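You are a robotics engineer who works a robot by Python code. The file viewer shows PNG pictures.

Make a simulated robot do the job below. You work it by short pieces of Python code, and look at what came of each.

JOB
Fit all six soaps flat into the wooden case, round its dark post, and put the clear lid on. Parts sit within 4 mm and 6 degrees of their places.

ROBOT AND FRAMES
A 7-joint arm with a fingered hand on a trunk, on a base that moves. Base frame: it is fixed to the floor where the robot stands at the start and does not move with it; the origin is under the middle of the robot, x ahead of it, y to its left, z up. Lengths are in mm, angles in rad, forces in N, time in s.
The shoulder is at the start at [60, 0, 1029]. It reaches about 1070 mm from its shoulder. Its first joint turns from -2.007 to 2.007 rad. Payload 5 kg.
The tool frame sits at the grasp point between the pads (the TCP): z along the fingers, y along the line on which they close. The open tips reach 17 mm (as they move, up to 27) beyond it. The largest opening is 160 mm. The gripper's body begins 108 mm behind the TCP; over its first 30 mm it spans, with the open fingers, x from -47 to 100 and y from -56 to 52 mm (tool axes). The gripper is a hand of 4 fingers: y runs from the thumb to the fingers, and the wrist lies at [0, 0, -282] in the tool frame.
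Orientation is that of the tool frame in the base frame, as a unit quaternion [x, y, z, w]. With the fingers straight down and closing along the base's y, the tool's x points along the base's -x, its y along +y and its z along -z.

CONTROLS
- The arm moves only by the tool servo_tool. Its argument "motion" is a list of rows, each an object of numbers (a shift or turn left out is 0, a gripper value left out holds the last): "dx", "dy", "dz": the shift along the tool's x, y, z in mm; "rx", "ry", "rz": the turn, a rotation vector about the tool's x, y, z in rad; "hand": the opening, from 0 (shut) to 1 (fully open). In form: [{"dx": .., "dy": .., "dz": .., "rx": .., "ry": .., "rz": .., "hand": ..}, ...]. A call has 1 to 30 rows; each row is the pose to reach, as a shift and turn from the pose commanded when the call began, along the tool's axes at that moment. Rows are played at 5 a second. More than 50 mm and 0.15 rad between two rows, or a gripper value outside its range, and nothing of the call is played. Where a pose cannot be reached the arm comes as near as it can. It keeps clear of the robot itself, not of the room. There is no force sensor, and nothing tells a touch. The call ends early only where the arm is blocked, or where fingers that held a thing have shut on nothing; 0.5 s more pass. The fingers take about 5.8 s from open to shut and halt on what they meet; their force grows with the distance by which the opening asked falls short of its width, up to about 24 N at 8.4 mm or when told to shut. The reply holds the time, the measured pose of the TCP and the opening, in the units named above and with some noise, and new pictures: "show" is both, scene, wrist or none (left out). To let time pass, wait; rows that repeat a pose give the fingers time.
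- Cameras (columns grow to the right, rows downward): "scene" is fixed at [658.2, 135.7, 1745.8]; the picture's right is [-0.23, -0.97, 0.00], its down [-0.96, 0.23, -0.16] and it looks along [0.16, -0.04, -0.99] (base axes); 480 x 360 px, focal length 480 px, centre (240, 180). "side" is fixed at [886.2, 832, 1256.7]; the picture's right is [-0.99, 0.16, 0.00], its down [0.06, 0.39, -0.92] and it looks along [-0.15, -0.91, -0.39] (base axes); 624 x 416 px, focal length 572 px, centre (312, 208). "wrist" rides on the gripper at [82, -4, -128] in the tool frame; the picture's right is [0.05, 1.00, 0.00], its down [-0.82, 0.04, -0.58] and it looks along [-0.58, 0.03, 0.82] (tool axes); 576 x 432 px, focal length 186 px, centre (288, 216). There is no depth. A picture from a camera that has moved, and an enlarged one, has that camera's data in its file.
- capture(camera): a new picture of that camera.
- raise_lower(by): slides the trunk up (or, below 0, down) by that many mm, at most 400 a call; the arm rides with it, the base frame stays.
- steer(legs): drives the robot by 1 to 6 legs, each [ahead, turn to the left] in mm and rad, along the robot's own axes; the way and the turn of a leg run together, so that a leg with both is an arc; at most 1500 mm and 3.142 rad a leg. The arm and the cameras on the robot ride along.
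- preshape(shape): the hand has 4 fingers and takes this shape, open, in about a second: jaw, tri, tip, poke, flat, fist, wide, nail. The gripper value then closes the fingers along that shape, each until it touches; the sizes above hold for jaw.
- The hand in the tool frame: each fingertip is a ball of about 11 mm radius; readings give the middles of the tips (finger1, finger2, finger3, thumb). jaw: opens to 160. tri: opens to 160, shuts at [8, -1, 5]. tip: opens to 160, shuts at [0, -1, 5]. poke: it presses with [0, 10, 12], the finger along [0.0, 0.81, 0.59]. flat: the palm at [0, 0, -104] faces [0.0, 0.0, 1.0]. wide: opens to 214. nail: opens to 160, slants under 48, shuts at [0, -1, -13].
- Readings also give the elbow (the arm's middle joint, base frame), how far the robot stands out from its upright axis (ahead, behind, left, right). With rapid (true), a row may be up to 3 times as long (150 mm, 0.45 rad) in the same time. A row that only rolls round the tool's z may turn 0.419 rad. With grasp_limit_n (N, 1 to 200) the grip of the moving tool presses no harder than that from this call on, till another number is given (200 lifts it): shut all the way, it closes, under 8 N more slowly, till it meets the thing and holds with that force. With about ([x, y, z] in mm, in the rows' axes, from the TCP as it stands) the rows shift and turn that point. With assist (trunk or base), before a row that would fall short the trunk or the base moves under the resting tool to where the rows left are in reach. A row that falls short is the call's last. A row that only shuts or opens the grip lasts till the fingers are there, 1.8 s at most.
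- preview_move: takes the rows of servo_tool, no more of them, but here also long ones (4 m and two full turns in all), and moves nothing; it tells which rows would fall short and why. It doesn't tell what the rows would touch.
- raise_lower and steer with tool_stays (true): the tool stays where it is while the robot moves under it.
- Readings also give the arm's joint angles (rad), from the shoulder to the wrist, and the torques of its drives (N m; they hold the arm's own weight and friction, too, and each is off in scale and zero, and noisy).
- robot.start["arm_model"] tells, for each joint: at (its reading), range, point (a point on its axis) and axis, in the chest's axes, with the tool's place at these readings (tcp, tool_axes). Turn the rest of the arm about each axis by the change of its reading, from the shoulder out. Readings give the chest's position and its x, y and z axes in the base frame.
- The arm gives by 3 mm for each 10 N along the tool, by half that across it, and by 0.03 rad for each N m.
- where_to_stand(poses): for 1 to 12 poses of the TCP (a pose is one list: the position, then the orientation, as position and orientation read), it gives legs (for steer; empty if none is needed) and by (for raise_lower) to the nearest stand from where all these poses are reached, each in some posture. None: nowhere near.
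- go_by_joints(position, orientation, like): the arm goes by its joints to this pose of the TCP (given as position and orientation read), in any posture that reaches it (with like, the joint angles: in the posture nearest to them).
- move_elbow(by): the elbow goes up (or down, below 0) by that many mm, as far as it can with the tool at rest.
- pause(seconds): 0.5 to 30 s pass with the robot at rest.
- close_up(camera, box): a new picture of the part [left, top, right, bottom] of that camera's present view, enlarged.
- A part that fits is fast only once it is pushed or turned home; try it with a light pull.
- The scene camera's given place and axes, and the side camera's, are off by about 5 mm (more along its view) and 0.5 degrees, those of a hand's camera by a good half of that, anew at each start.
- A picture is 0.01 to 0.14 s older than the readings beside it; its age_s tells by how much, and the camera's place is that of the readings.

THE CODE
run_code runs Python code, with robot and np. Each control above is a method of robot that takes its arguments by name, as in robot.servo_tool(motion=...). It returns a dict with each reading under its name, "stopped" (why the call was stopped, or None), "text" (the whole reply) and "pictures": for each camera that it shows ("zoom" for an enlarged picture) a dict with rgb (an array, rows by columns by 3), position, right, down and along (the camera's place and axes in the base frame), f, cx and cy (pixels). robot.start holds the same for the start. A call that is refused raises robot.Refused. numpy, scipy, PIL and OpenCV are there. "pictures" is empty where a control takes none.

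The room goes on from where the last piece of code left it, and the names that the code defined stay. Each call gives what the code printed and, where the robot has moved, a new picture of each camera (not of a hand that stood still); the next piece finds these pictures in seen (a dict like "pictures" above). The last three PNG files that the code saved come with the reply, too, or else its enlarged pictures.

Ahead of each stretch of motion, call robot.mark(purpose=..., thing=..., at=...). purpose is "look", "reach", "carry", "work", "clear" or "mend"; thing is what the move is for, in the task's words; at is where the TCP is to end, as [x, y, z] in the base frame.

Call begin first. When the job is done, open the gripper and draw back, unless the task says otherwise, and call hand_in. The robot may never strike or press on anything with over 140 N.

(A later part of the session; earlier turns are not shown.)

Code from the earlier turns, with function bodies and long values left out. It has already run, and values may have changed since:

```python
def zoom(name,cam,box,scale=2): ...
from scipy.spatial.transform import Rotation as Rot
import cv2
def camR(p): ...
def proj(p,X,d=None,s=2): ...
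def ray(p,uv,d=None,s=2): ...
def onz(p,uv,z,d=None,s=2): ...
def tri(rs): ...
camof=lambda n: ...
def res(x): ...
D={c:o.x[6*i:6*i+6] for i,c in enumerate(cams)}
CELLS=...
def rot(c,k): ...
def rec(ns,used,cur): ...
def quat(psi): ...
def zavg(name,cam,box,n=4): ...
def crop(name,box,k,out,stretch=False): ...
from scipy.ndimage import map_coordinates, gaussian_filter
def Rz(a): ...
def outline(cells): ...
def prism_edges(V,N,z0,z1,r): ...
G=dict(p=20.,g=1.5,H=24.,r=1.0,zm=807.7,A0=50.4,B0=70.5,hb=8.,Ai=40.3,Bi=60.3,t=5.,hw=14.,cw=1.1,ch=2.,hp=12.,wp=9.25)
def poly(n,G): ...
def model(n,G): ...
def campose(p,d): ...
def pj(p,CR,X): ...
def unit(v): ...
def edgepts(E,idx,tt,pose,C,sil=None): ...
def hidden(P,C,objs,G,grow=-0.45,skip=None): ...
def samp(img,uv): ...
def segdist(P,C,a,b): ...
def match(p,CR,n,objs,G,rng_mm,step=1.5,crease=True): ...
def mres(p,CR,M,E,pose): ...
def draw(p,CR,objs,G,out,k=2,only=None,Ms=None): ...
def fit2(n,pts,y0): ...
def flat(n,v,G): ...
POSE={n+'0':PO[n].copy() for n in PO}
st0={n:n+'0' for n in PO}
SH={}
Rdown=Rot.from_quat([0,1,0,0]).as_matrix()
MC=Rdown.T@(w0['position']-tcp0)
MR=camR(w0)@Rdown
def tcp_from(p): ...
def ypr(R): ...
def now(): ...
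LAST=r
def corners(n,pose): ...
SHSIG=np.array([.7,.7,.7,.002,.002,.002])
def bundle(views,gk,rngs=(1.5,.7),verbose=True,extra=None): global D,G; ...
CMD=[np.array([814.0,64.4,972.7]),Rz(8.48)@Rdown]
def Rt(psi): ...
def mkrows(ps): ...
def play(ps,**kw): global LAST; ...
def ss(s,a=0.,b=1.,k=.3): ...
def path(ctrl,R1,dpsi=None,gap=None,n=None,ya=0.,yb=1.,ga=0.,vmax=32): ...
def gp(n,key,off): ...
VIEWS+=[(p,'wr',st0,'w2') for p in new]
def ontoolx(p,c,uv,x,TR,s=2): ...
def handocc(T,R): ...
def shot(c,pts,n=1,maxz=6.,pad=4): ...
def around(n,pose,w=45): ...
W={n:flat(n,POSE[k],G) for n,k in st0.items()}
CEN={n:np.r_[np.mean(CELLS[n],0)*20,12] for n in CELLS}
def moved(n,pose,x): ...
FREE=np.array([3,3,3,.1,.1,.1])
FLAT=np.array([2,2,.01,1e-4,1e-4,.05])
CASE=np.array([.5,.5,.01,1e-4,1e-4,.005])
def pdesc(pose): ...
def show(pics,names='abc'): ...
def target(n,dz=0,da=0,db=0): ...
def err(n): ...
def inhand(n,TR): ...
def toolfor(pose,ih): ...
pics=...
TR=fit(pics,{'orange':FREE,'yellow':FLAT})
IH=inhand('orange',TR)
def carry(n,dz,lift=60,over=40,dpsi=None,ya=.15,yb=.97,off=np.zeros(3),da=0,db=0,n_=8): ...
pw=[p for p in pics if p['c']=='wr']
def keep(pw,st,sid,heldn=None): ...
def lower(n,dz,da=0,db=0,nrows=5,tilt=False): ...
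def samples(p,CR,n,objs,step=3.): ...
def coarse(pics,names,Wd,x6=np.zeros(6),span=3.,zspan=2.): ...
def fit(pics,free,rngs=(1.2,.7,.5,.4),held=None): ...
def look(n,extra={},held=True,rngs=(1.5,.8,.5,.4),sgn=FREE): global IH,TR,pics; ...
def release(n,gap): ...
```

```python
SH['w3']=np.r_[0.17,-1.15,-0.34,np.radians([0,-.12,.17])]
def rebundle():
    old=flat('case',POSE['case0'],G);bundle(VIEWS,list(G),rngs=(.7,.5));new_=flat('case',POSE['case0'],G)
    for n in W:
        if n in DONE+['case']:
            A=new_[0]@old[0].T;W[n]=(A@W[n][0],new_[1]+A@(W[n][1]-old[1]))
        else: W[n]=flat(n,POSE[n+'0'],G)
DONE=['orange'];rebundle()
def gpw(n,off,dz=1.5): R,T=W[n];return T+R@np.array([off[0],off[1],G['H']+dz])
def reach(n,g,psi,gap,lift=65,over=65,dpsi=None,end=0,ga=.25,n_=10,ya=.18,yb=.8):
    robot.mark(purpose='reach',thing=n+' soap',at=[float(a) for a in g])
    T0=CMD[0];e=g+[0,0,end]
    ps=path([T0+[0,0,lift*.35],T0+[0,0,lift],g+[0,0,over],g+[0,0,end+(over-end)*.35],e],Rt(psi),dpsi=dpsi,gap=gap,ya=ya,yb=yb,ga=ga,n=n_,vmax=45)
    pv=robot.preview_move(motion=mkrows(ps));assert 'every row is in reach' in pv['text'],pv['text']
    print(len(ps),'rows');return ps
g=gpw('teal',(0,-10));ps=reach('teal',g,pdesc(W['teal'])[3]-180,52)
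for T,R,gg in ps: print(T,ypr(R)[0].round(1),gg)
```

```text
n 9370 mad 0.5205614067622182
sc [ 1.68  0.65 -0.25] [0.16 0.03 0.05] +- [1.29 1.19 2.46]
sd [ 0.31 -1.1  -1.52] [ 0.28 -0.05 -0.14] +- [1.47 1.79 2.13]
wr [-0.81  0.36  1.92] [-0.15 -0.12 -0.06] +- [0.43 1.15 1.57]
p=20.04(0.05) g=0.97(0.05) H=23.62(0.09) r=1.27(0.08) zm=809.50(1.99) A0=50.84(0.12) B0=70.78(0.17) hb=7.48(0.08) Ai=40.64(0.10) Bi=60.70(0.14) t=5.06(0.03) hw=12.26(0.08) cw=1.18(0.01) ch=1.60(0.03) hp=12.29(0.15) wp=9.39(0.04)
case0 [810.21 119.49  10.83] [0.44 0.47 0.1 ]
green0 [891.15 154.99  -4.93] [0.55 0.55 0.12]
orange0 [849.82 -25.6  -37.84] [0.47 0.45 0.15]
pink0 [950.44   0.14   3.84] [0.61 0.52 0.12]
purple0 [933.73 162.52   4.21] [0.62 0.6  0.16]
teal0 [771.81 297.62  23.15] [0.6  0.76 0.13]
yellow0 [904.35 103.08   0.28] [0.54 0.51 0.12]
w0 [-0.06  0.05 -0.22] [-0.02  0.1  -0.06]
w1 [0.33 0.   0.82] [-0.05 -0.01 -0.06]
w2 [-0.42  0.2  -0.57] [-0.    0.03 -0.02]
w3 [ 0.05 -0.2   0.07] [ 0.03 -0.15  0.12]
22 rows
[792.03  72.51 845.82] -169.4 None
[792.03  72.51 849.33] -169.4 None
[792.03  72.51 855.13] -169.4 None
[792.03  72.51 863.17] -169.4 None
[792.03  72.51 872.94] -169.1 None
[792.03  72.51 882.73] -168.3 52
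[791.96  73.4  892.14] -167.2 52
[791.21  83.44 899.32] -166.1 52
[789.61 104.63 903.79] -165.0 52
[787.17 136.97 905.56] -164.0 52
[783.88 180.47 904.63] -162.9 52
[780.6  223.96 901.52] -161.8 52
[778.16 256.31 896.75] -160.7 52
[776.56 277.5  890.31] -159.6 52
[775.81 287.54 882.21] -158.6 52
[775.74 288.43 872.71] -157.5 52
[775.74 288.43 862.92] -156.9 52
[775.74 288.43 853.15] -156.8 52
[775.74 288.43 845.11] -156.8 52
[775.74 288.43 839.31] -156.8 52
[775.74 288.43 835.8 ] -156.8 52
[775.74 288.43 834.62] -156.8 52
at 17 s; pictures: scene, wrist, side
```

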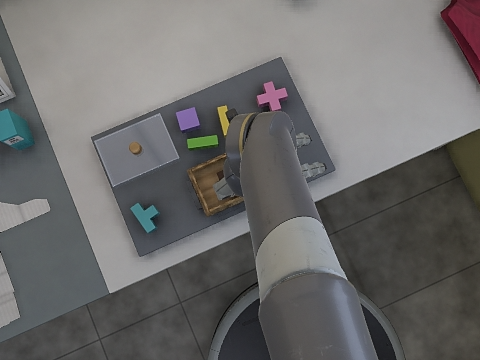

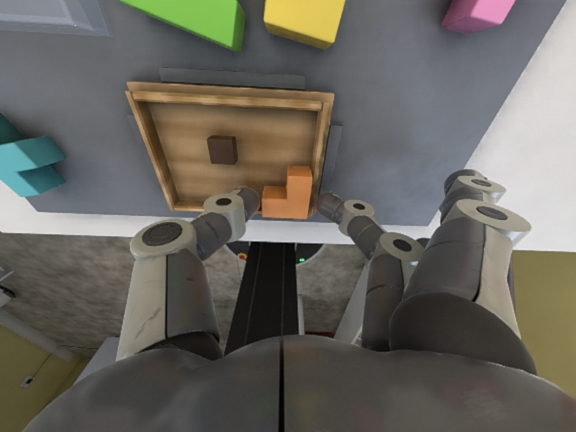

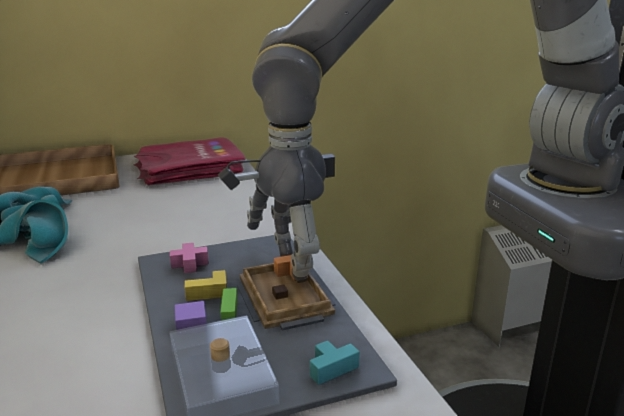

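```python
OFF=np.array([-.1,.9,-.4])
ps=reach('teal',g-OFF,pdesc(W['teal'])[3]-180,52,lift=55,over=60);play(ps)
def lookpick(n,others=(),free=None):
    global pics,TR,IH
    cn=corners(n,W[n])
    pics=[shot('wr',around(n,W[n],40)),shot('sd',around(n,W[n],40),n=2),shot('wr',corners('case',W['case'])),shot('sc',cn)]+[shot('wr',corners(o,W[o])) for o in others]
    TR=fit(pics,free or {},held=n if free else None);IH=inhand(n,TR)
    print('   in hand: origin',IH[1],'centre of top',IH[1]+IH[0]@(CEN[n]*[1,1,0]+[0,0,G['H']]),'rot',np.degrees(Rot.from_matrix(Rdown@IH[0]).as_euler('xyz')));show(pics[:2])
lookpick('teal')
```

```text
22 rows
stopped None t 22.0 cmd [775.84 287.53 835.02] [-156.85    0.      0.  ] read [775.6, 288.2, 836.6] cam [776.31 289.05 836.18] [-157.08   -0.09    0.25] gap 49.6
  tips [[29.2, 123.6, -15.0], [-0.3, 35.5, 6.6], [-30.8, 118.9, -10.2], [0.2, -37.6, 5.0]] q [-0.574, 0.463, -0.239, 1.88, -0.11, 0.96, 1.325] tq [-0.66, -19.62, -1.71, -9.39, 0.0, 0.44, -0.06] trunk [-638.0, 352.0]
fit n 437 mad 0.84 shot [-1.25  0.84  1.31] [0.01 0.07 0.03] +- [0.15 0.28 0.14]
   tcp [774.36 289.71 835.61] [-157.1    -0.03    0.29] minus cmd [-1.47  2.18  0.59]
   in hand: origin [ 0.85 -8.24 26.12] centre of top [ 0.76 -3.28  2.49] rot [  -0.09   -0.28 -179.75]
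at 22 s; pictures: scene, wrist, side, a.png, b.png
```

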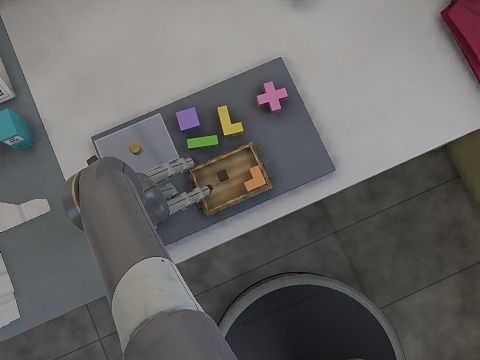

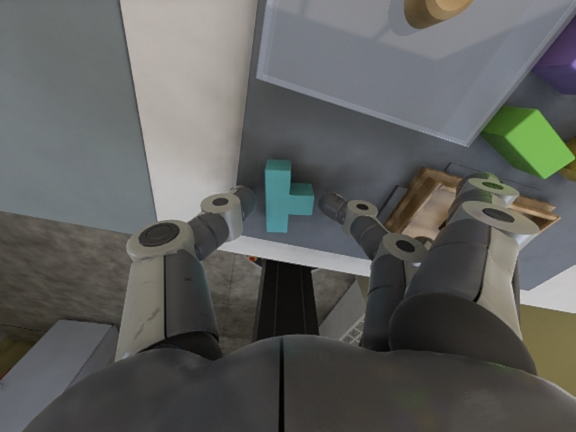

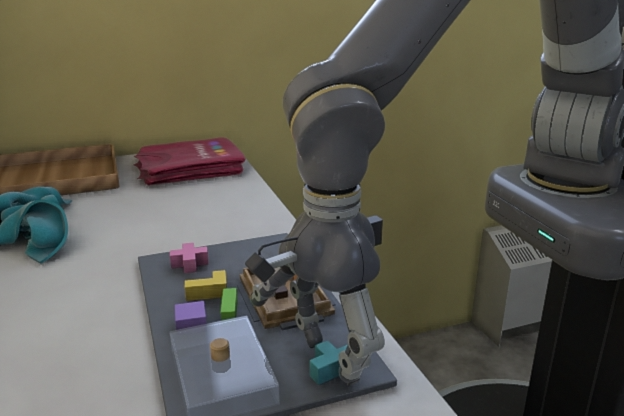

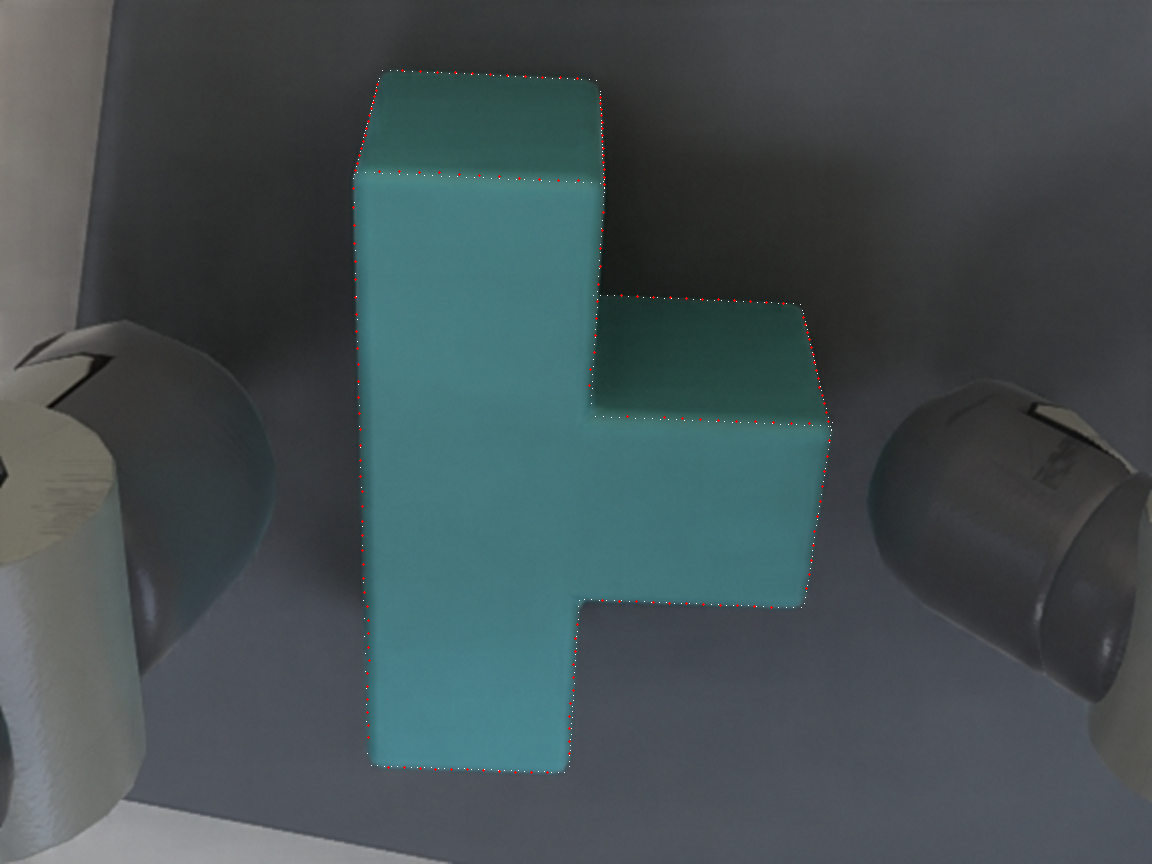

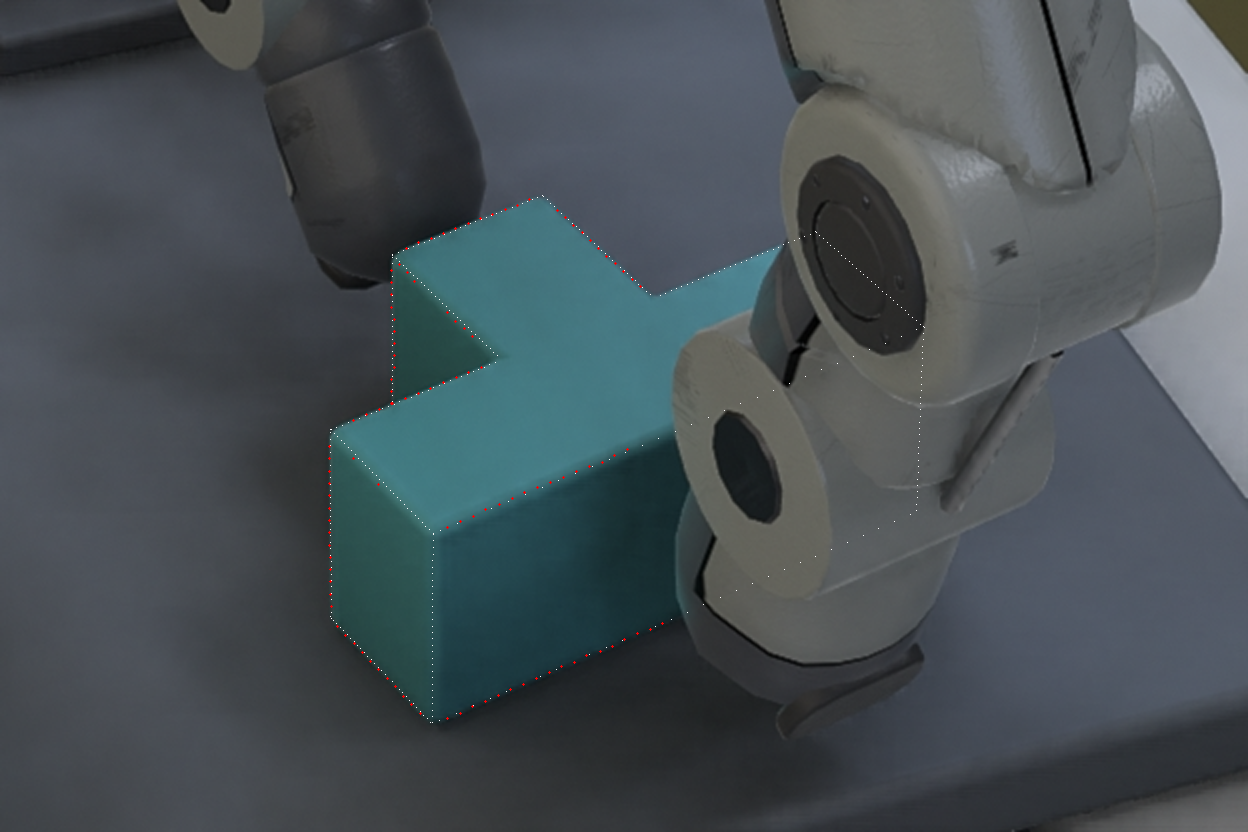

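```python
def close(n,width,ycen,ztop=.8,dx=0,over=8,lim=12):
    """ycen: point of the soap (its own frame) that should lie between the pads"""
    q=IH[1]+IH[0]@np.array([ycen[0],ycen[1],G['H']]);d=np.array([dx,q[1]+.6,q[2]-ztop])
    d[np.abs(d)<.7]=0;print('shift',d)
    T=CMD[0]+CMD[1]@d
    return play(([(T,CMD[1],width-over)] if d.any() else [])+[(T,CMD[1],width-over)]*(3 if d.any() else 1),grasp_limit_n=lim)
close('teal',39,(0,-10))
lookpick('teal',free={'teal':FREE},others=['green'])
```

```text
shift [0.   2.32 1.68]
stopped None t 23.3 cmd [776.75 285.4  833.34] [-156.85    0.      0.  ] read [776.5, 285.4, 834.7] cam [776.87 287.32 834.09] [-157.     -0.1     0.25] gap 35.8
  tips [[29.6, 113.2, -6.4], [0.0, 27.4, 5.0], [-29.5, 111.2, -4.2], [-0.7, -29.6, 4.0]] q [-0.571, 0.464, -0.239, 1.881, -0.106, 0.953, 1.319] tq [-0.39, -19.73, -1.74, -10.06, 0.0, 0.49, -0.06] trunk [-638.0, 352.0]
fit n 595 mad 0.58 shot [-0.26  0.69  1.05] [ 0.05  0.12 -0.04] +- [0.2  0.19 0.17]
   teal [772.34 296.55 810.72  23.05  -0.05   0.48] +- [0.05 0.17 0.16] [0.21 0.24 0.1 ]
   tcp [775.48 287.28 833.7 ] [-157.1    -0.05    0.33] minus cmd [-1.28  1.89  0.36]
   in hand: origin [ 0.85 -9.72 22.99] centre of top [ 0.92 -4.7  -0.63] rot [   0.06    0.15 -179.84]
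at 23 s; pictures: scene, wrist, side, a.png, b.png
```

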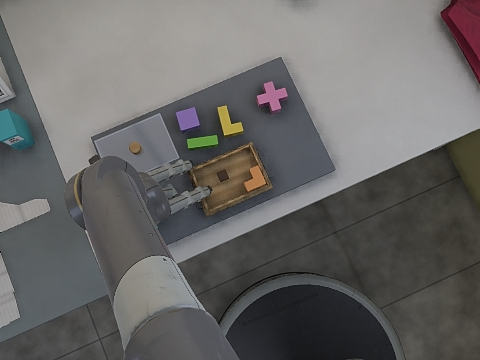

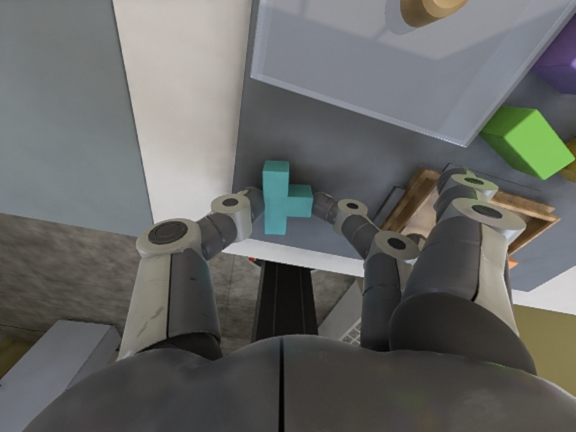

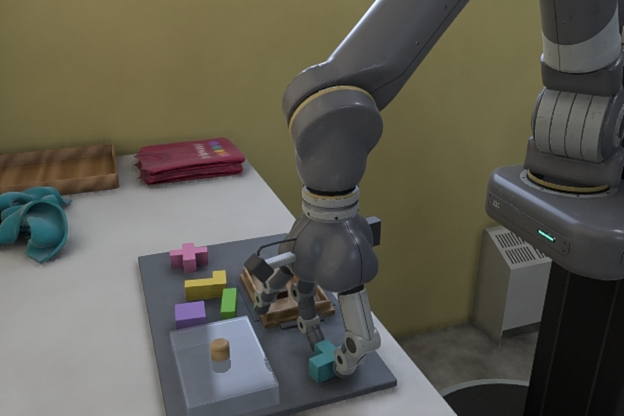

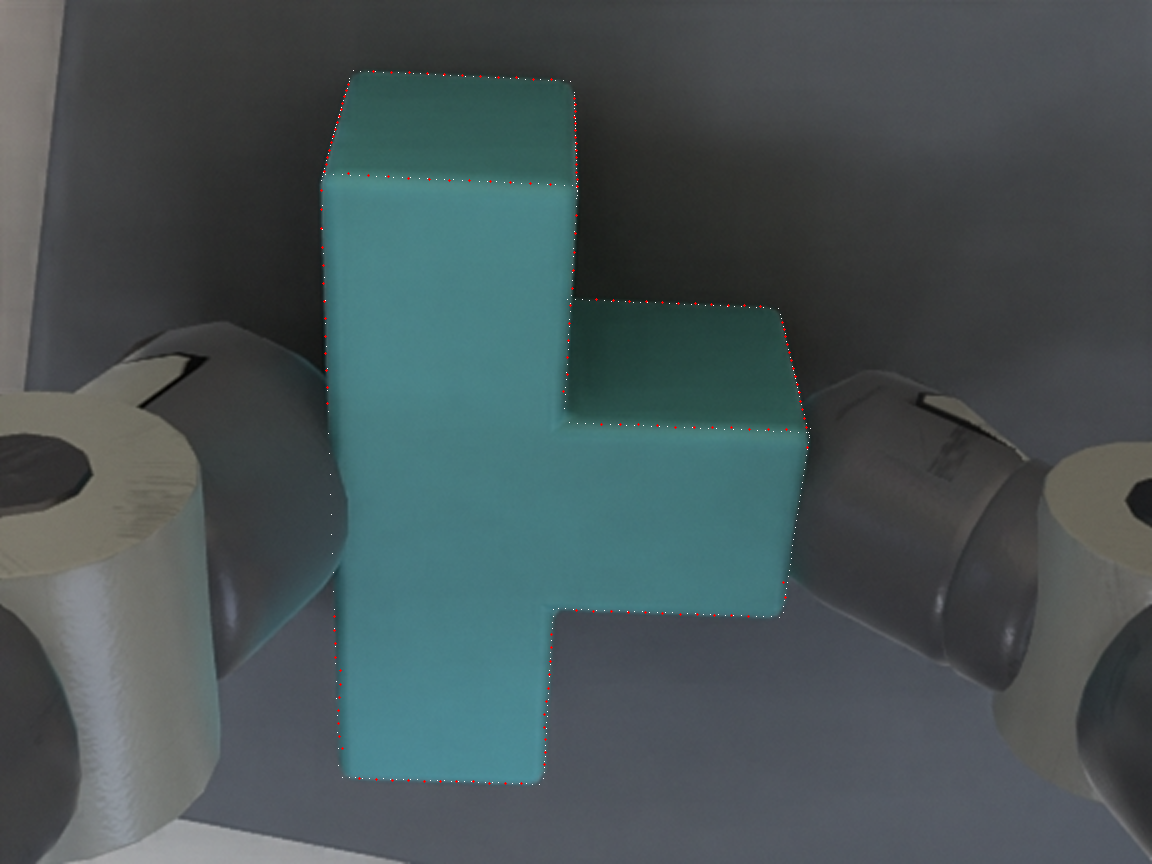

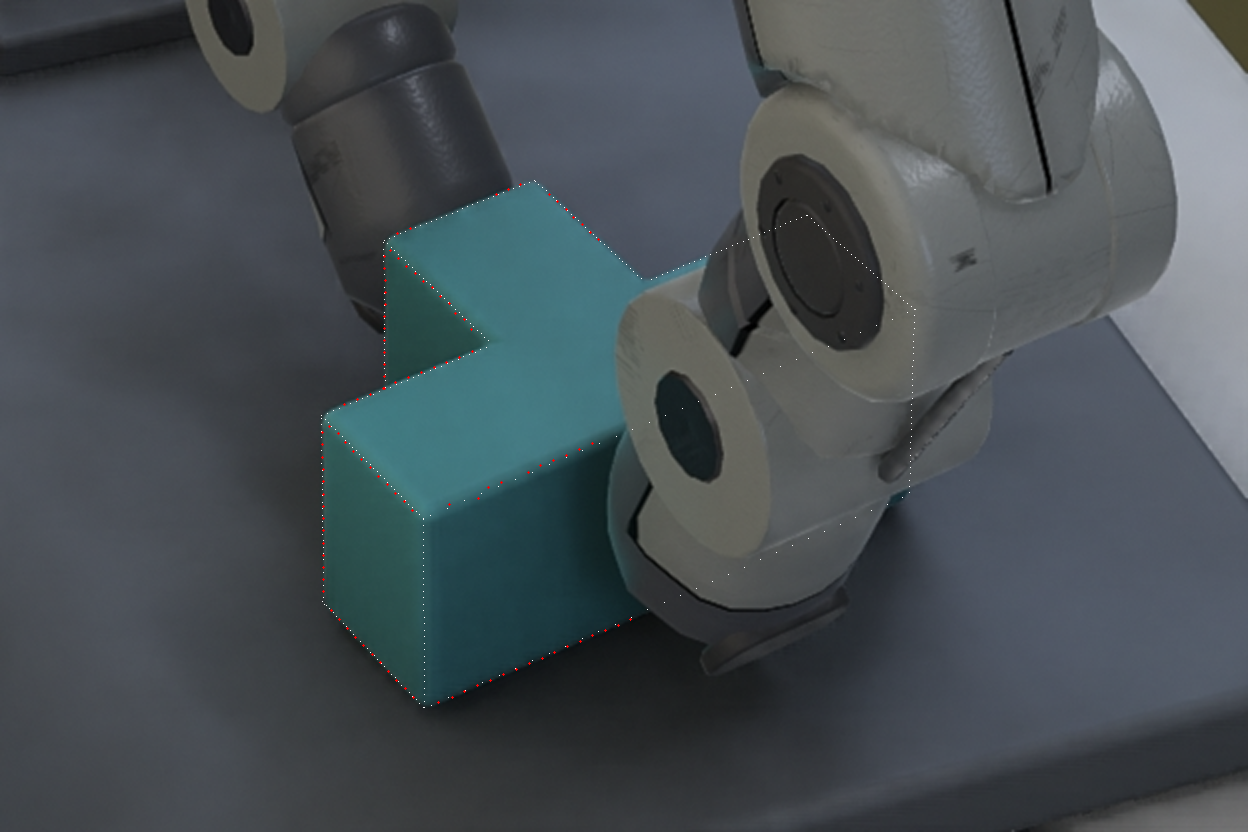

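```python
carry('teal',17,off=np.array([-.3,1.,0]),ya=.18,lift=70,over=45)
look('teal')
def spare(TR,dz=0):
    Rc,Tc=W['case']
    for i in(0,2):
        P=TR[0]+TR[1]@np.array(LAST['fingertips'][i])-[0,0,dz];best=(1e9,'')
        for n,(R,T) in W.items():
            q=R.T@(P-T)
            for b in model(n,G)[1]: best=min(best,(np.linalg.norm(q-np.clip(q,b[:3],b[3:]))-10.5,n))
        print('   spare',i,P,'case frame',Rc.T@(P-Tc),'clearance %.1f to %s'%best)
spare(TR)
```

```text
14 rows
stopped None t 26.6 cmd [785.04 143.51 856.97] [-79.35   0.     0.  ] read [783.3, 144.0, 856.8] cam [782.38 144.19 857.62] [-79.38   0.01  -0.11] gap 35.3
  tips [[29.8, 95.2, 3.9], [0.0, 27.4, 5.0], [-29.7, 94.8, 4.1], [-0.7, -29.6, 4.0]] q [-0.18, 0.314, -0.091, 2.028, -0.206, 0.929, -0.218] tq [0.84, -16.83, -0.31, -10.88, 0.08, 0.46, -0.16] trunk [-638.0, 352.0]
fit n 1760 mad 0.62 shot [0.55 0.31 0.46] [-0.03  0.01  0.04] +- [0.22 0.13 0.08]
   teal [773.54 142.93 834.14 100.74  -0.24   0.01] +- [0.04 0.09 0.08] [0.17 0.18 0.08]
   case [810.   120.44 809.5   10.93   0.     0.  ] +- [0.03 0.05 0.01] [0.01 0.01 0.04]
   tcp [782.99 143.87 857.38] [-79.35   0.03  -0.07] minus cmd [-2.05  0.36  0.42]
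   in hand [ 0.82 -9.49 23.23] change [-0.03  0.23  0.24] [ 0.07 -0.1   0.06]
   err teal a,b,z [-1.48 -1.07 17.16] rot [-0.23  0.05 -0.19]
   spare 0 [871.06 190.75 853.61] case frame [73.27 57.46 44.11] clearance 14.4 to green
   spare 2 [881.65 132.2  853.39] case frame [72.58 -2.04 43.89] clearance 9.8 to green
at 27 s; pictures: scene, wrist, side, a.png, b.png
```

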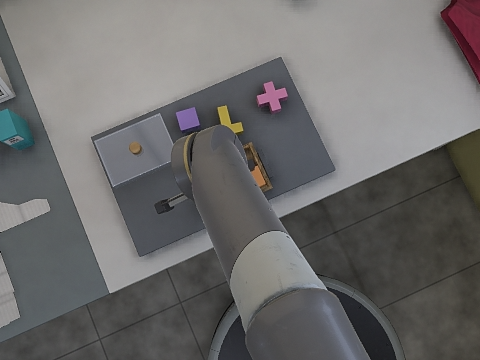

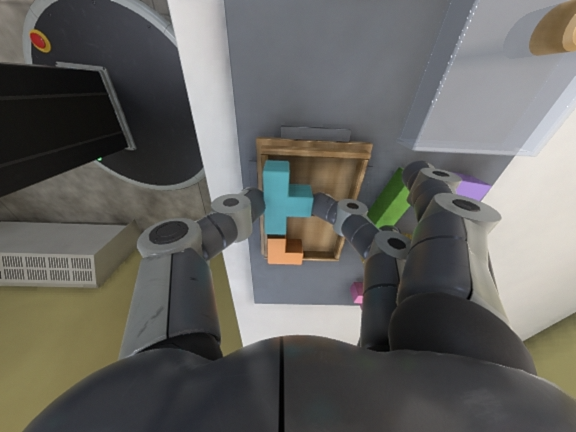

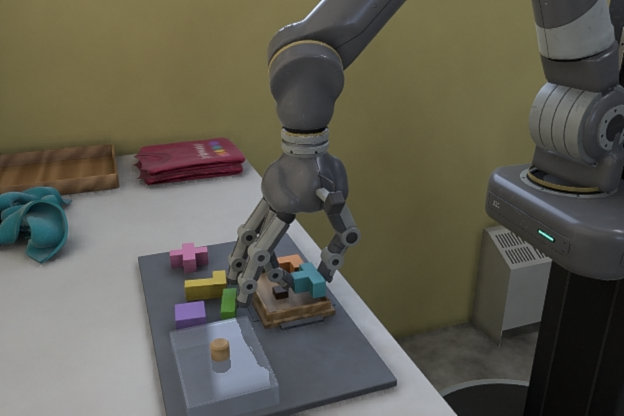

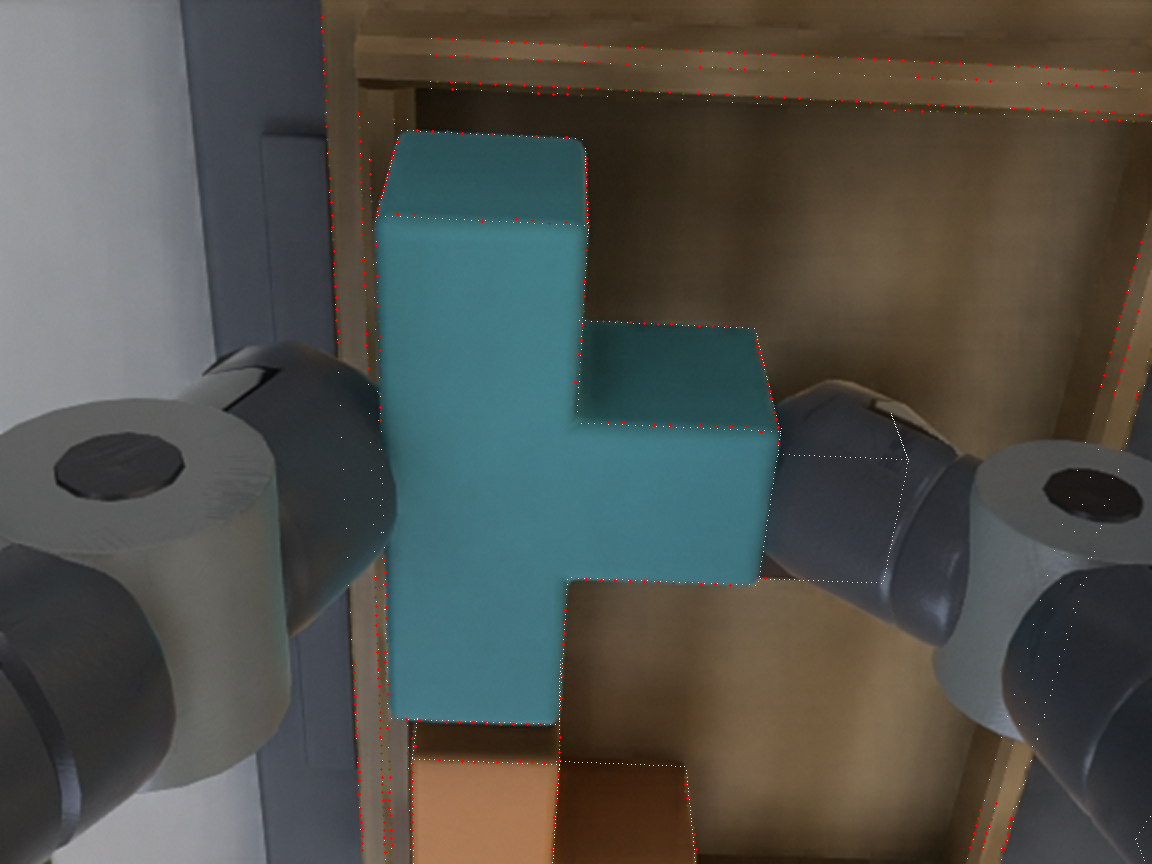

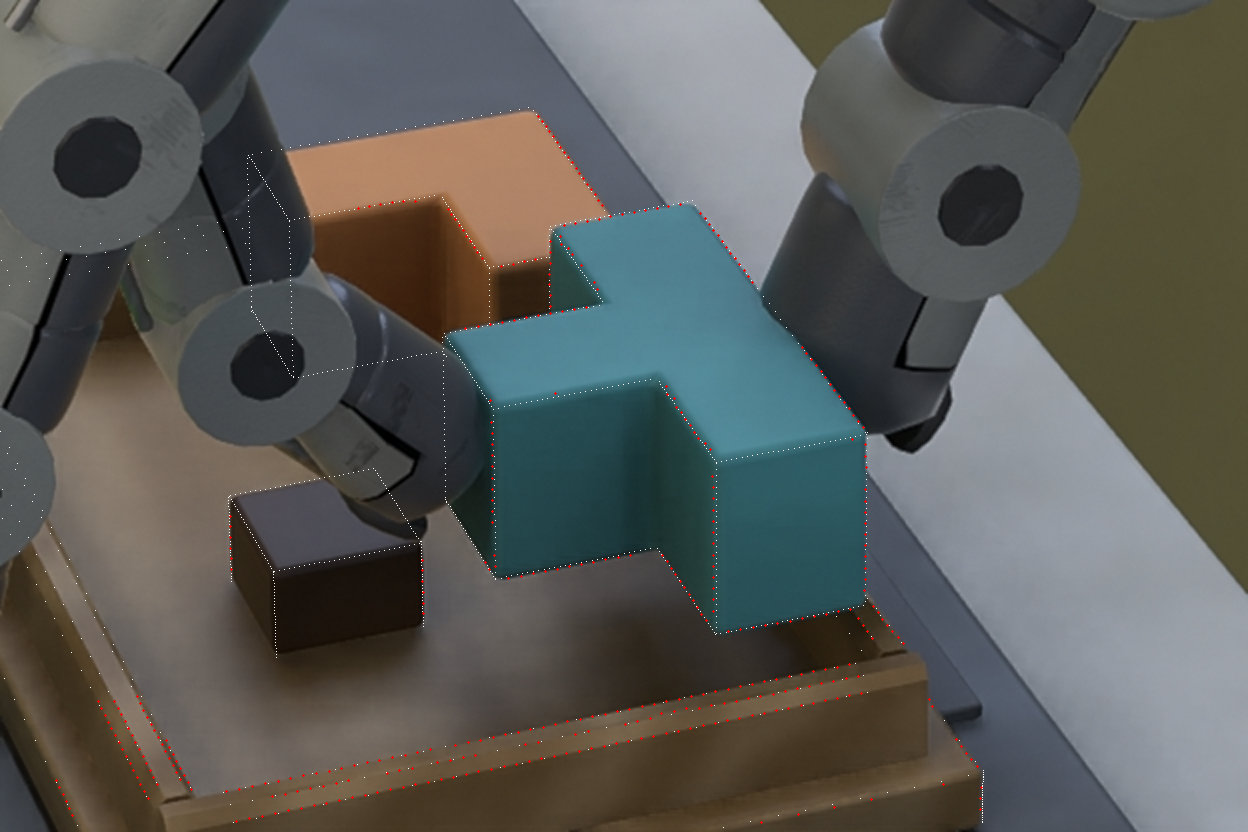

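```python
look('teal',extra={'orange':FLAT})
err('orange')
lower('teal',8.2,-.25,.25)
look('teal',extra={'orange':FLAT});spare(TR)
```

```text
fit n 1789 mad 0.61 shot [0.46 0.28 0.49] [-0.04 -0.   -0.04] +- [0.22 0.13 0.08]
   teal [773.52 142.97 834.11 100.72  -0.22  -0.08] +- [0.04 0.09 0.08] [0.16 0.18 0.08]
   case [809.95 120.44 809.5   10.87   0.     0.  ] +- [0.04 0.05 0.01] [0.01 0.01 0.05]
   orange [ 788.95   65.68  817.61 -169.53   -0.16   -0.11] +- [0.07 0.1  0.01] [0.01 0.01 0.19]
   tcp [782.93 143.88 857.33] [-79.42   0.05  -0.12] minus cmd [-2.11  0.38  0.36]
   in hand [ 0.81 -9.47 23.19] change [-0.    0.02 -0.03] [-0.03 -0.01 -0.04]
   err teal a,b,z [-1.47 -1.08 17.14] rot [-0.23 -0.04 -0.15]
   err orange a,b,z [-0.84  0.22  0.63] rot [-0.17 -0.08 -0.4 ]
stopped None t 27.9 cmd [785.99 145.06 848.03] [-79.2   0.    0. ] read [786.9, 145.9, 849.0] cam [785.55 144.63 849.09] [-79.5    0.     0.02] gap 35.3
  tips [[29.8, 95.2, 3.9], [0.0, 27.4, 5.0], [-29.7, 94.8, 4.1], [-0.7, -29.6, 4.0]] q [-0.178, 0.337, -0.089, 2.025, -0.197, 0.908, -0.211] tq [-0.21, -17.36, -0.45, -9.04, 0.18, 0.51, -0.11] trunk [-638.0, 352.0]
fit n 1877 mad 0.61 shot [ 0.28 -1.    0.4 ] [-0.03  0.06  0.04] +- [0.22 0.12 0.08]
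   teal [776.02 144.46 824.95 100.66   0.21   0.11] +- [0.04 0.08 0.09] [0.19 0.2  0.09]
   case [809.95 120.39 809.5   10.84   0.    -0.  ] +- [0.04 0.05 0.01] [0.01 0.01 0.05]
   orange [ 788.95   65.77  817.61 -169.59   -0.16   -0.11] +- [0.07 0.11 0.01] [0.01 0.01 0.19]
   tcp [785.52 145.31 848.14] [-79.51   0.02   0.09] minus cmd [-0.48  0.25  0.12]
   in hand [ 0.88 -9.46 23.21] change [0.06 0.01 0.01] [-0.1   0.45 -0.04]
   err teal a,b,z [ 1.25 -0.05  7.97] rot [ 0.23  0.07 -0.17]
   spare 0 [873.69 191.95 844.12] case frame [76.05 58.3  34.62] clearance 6.1 to green
   spare 2 [884.13 133.37 843.89] case frame [75.3  -1.19 34.39] clearance 0.3 to green
at 28 s; pictures: scene, wrist, side, a.png, b.png
```

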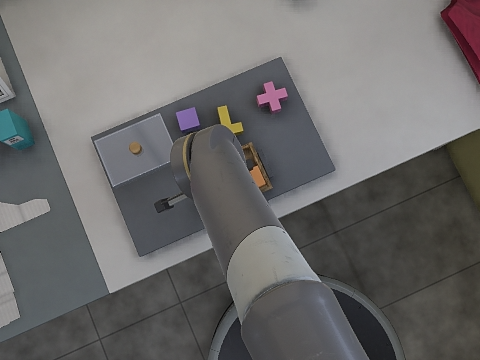

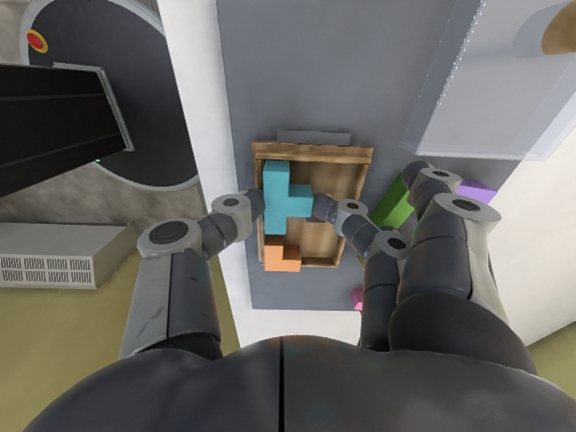

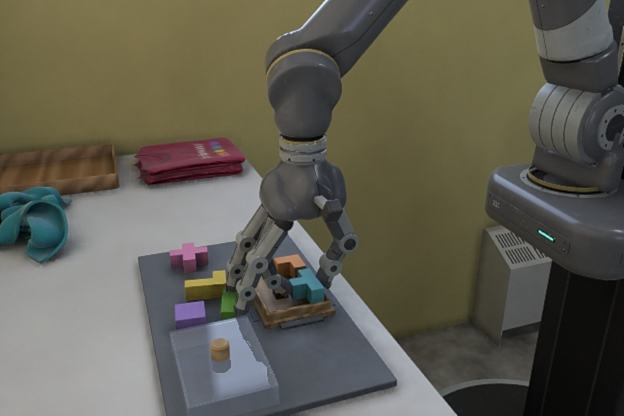

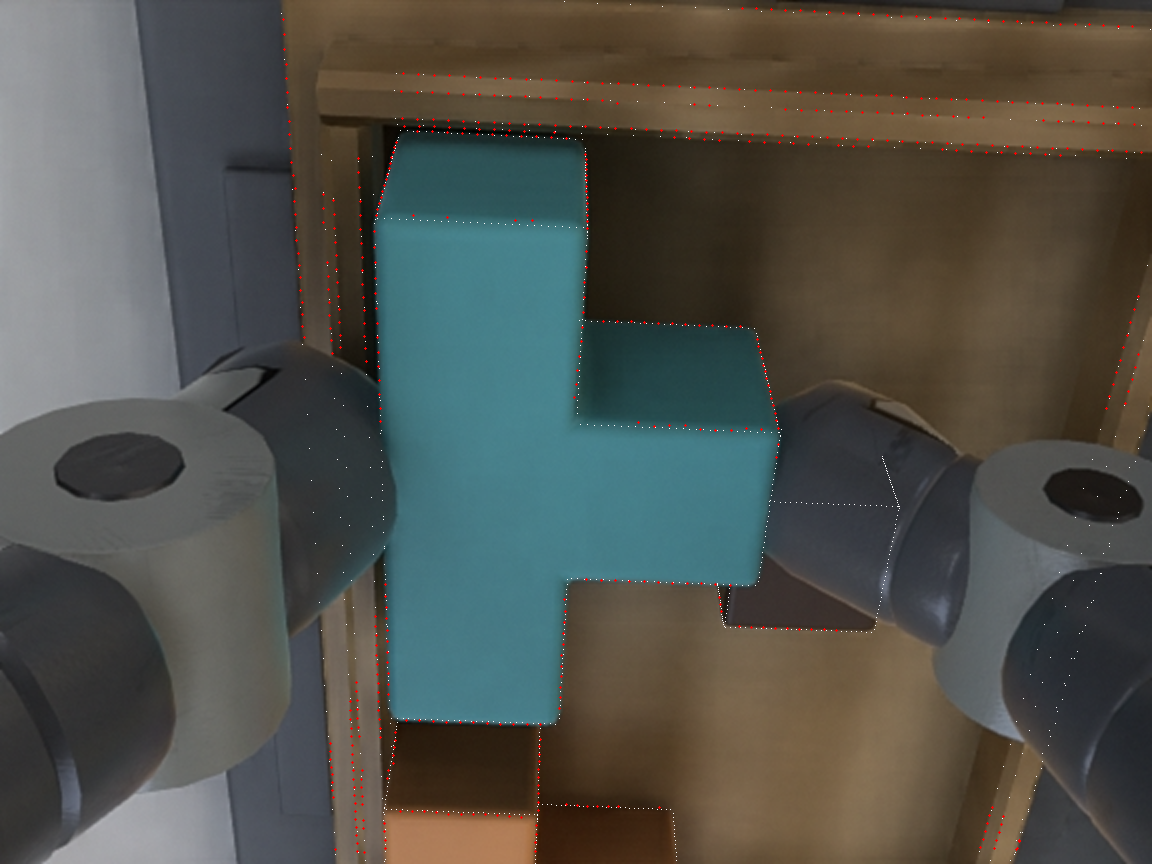

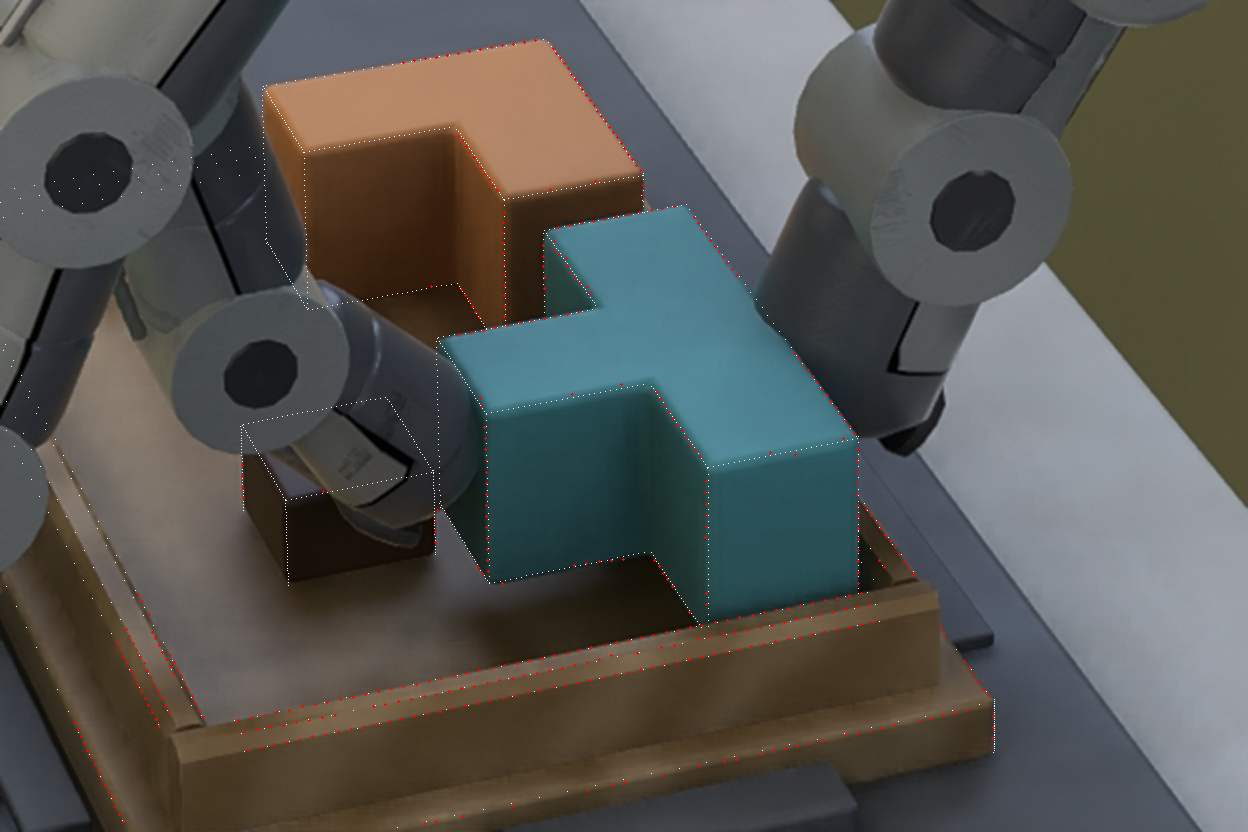

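```python
def nudge(n,da=0,db=0,dz=0,dpsi=0,rows=2):
    T=CMD[0]+W['case'][0]@np.array([da,db,dz]);robot.mark(purpose='carry',thing=n+' soap',at=[float(a) for a in T])
    T0,R0=CMD;return play([(T0+(T-T0)*(i+1)/rows,Rz(dpsi*(i+1)/rows)@R0,None) for i in range(rows)])
nudge('teal',-1.3,.2,0,.1)
look('teal');spare(TR)
```

```text
stopped None t 28.4 cmd [784.68 145.01 848.03] [-79.1   0.    0. ] read [785.6, 144.3, 848.2] cam [784.11 144.78 847.73] [-79.48   0.06  -0.05] gap 35.3
  tips [[29.8, 95.2, 3.9], [0.0, 27.4, 5.0], [-29.7, 94.8, 4.1], [-0.7, -29.6, 4.0]] q [-0.178, 0.335, -0.089, 2.028, -0.195, 0.906, -0.213] tq [0.49, -17.31, -0.8, -9.31, 0.11, 0.52, -0.17] trunk [-638.0, 352.0]
fit n 1864 mad 0.63 shot [1.09 0.35 0.39] [0.02 0.09 0.04] +- [0.22 0.13 0.08]
   teal [775.67 143.64 824.63 100.66   0.21   0.05] +- [0.04 0.08 0.09] [0.19 0.2  0.08]
   case [809.95 120.39 809.5   10.85  -0.    -0.  ] +- [0.03 0.04 0.01] [0.01 0.01 0.04]
   tcp [785.15 144.42 847.75] [-79.51   0.02   0.04] minus cmd [ 0.47 -0.59 -0.28]
   in hand [ 0.94 -9.44 23.13] change [ 0.06  0.02 -0.08] [-0.01 -0.01  0.  ]
   err teal a,b,z [ 0.76 -0.79  7.65] rot [ 0.21  0.02 -0.19]
   spare 0 [873.33 191.06 843.79] case frame [75.54 57.48 34.29] clearance 5.8 to green
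   spare 2 [883.77 132.48 843.57] case frame [74.77 -2.01 34.07] clearance -0.1 to green
at 29 s; pictures: scene, wrist, side, a.png, b.png
```

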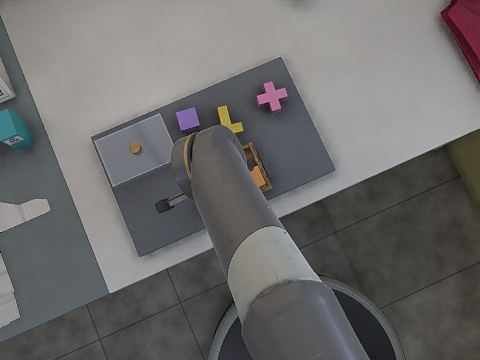

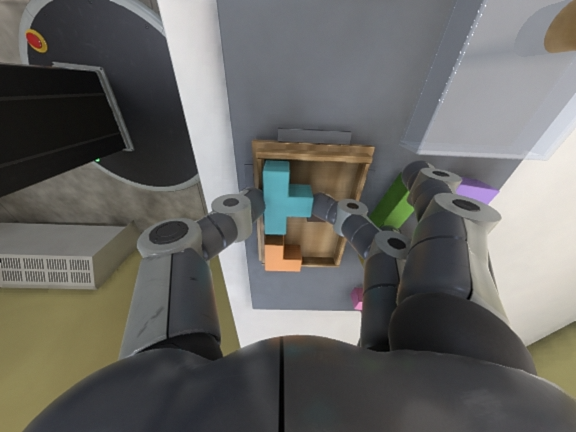

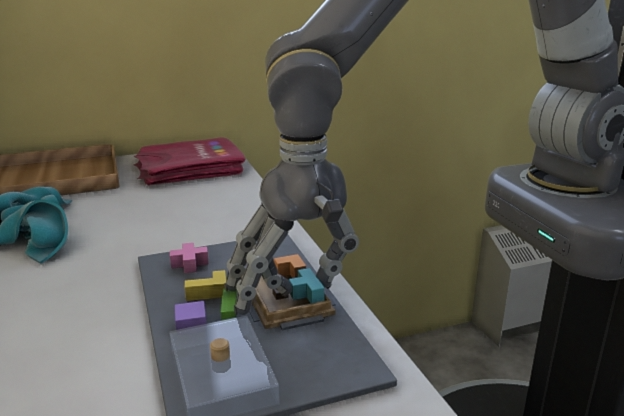

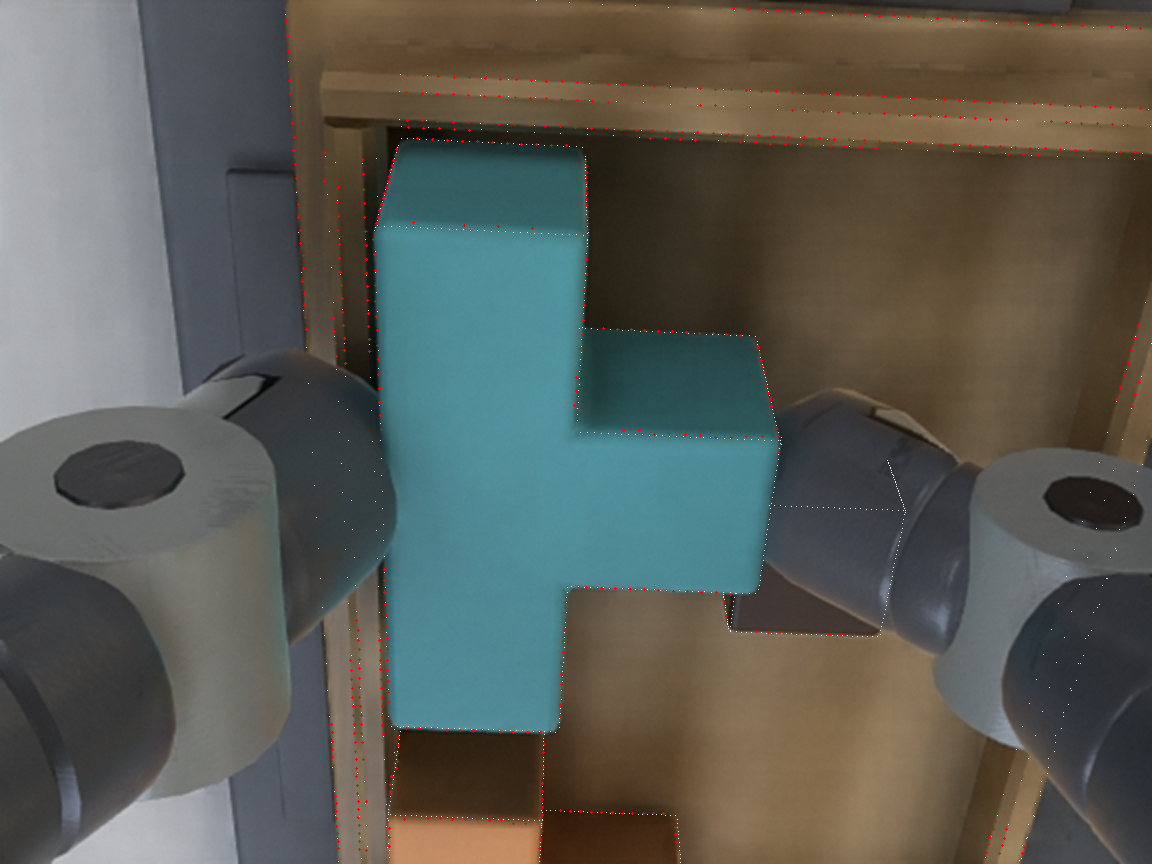

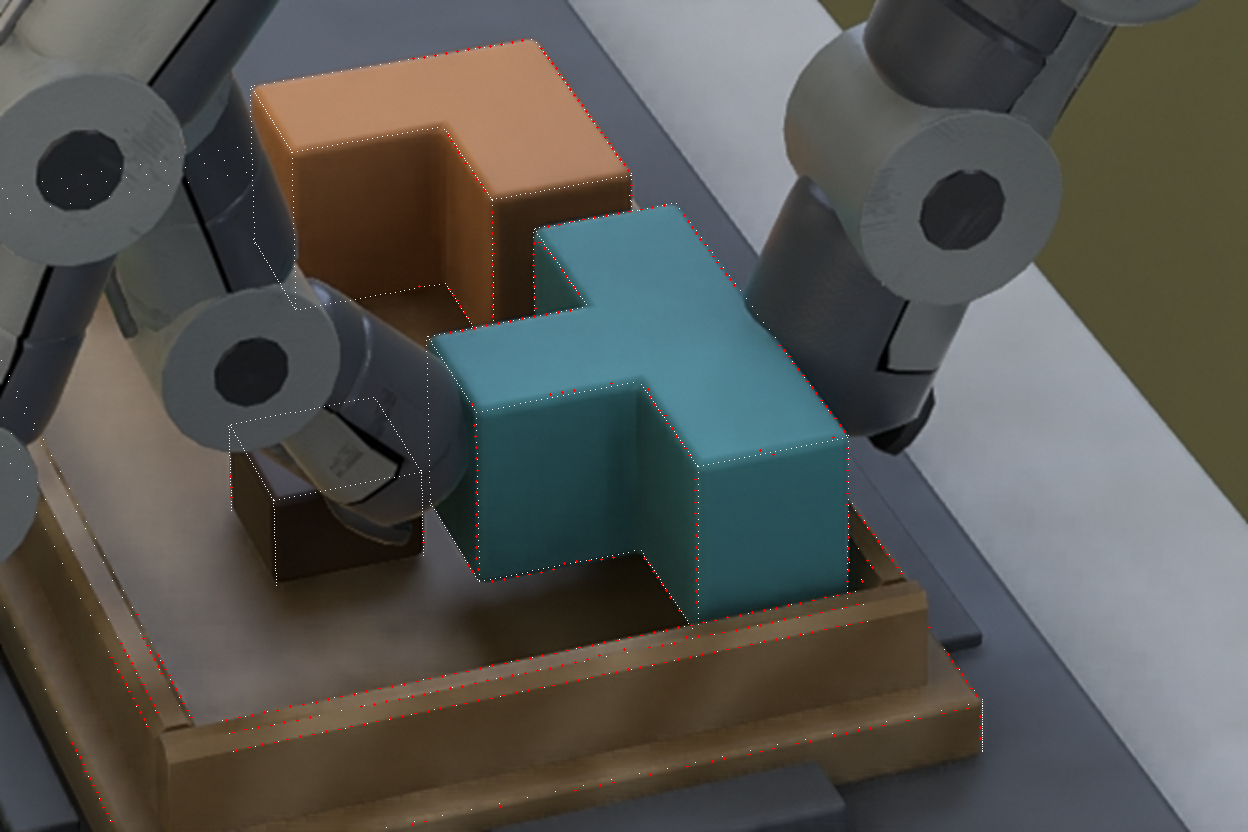

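```python
nudge('teal',-1.5,1.5,.5,.1)
look('teal',extra={'orange':FLAT});spare(TR)
```

```text
stopped None t 29.8 cmd [782.92 146.2  848.53] [-79.   0.   0.] read [781.6, 147.3, 849.3] cam [782.28 145.18 848.34] [-79.     0.04   0.  ] gap 35.3
  tips [[29.8, 95.2, 3.9], [0.0, 27.4, 5.0], [-29.7, 94.8, 4.1], [-0.7, -29.6, 4.0]] q [-0.182, 0.328, -0.087, 2.035, -0.197, 0.902, -0.213] tq [-0.88, -17.31, 0.04, -9.39, 0.3, 0.6, -0.09] trunk [-638.0, 352.0]
fit n 1821 mad 0.62 shot [ 0.65 -0.57 -0.57] [ 0.02  0.05 -0.05] +- [0.24 0.13 0.08]
   teal [773.25 145.01 825.31 100.92  -0.1   -0.08] +- [0.04 0.1  0.09] [0.18 0.2  0.08]
   case [809.68 120.34 809.5   10.89  -0.    -0.  ] +- [0.05 0.05 0.01] [0.01 0.01 0.05]
   orange [ 788.75   65.73  817.61 -169.44   -0.16   -0.11] +- [0.07 0.11 0.01] [0.01 0.01 0.17]
   tcp [782.6  146.04 848.51] [-79.07   0.02   0.01] minus cmd [-0.32 -0.16 -0.02]
   in hand [ 0.76 -9.37 23.19] change [-0.18  0.07  0.07] [-0.04 -0.32  0.18]
   err teal a,b,z [-1.05  1.06  8.35] rot [-0.12 -0.06  0.02]
   spare 0 [870.42 193.35 844.61] case frame [73.45 60.22 35.11] clearance 9.2 to green
   spare 2 [881.31 134.85 844.38] case frame [73.08  0.72 34.89] clearance 0.8 to green
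at 30 s; pictures: scene, wrist, side, a.png, b.png
```

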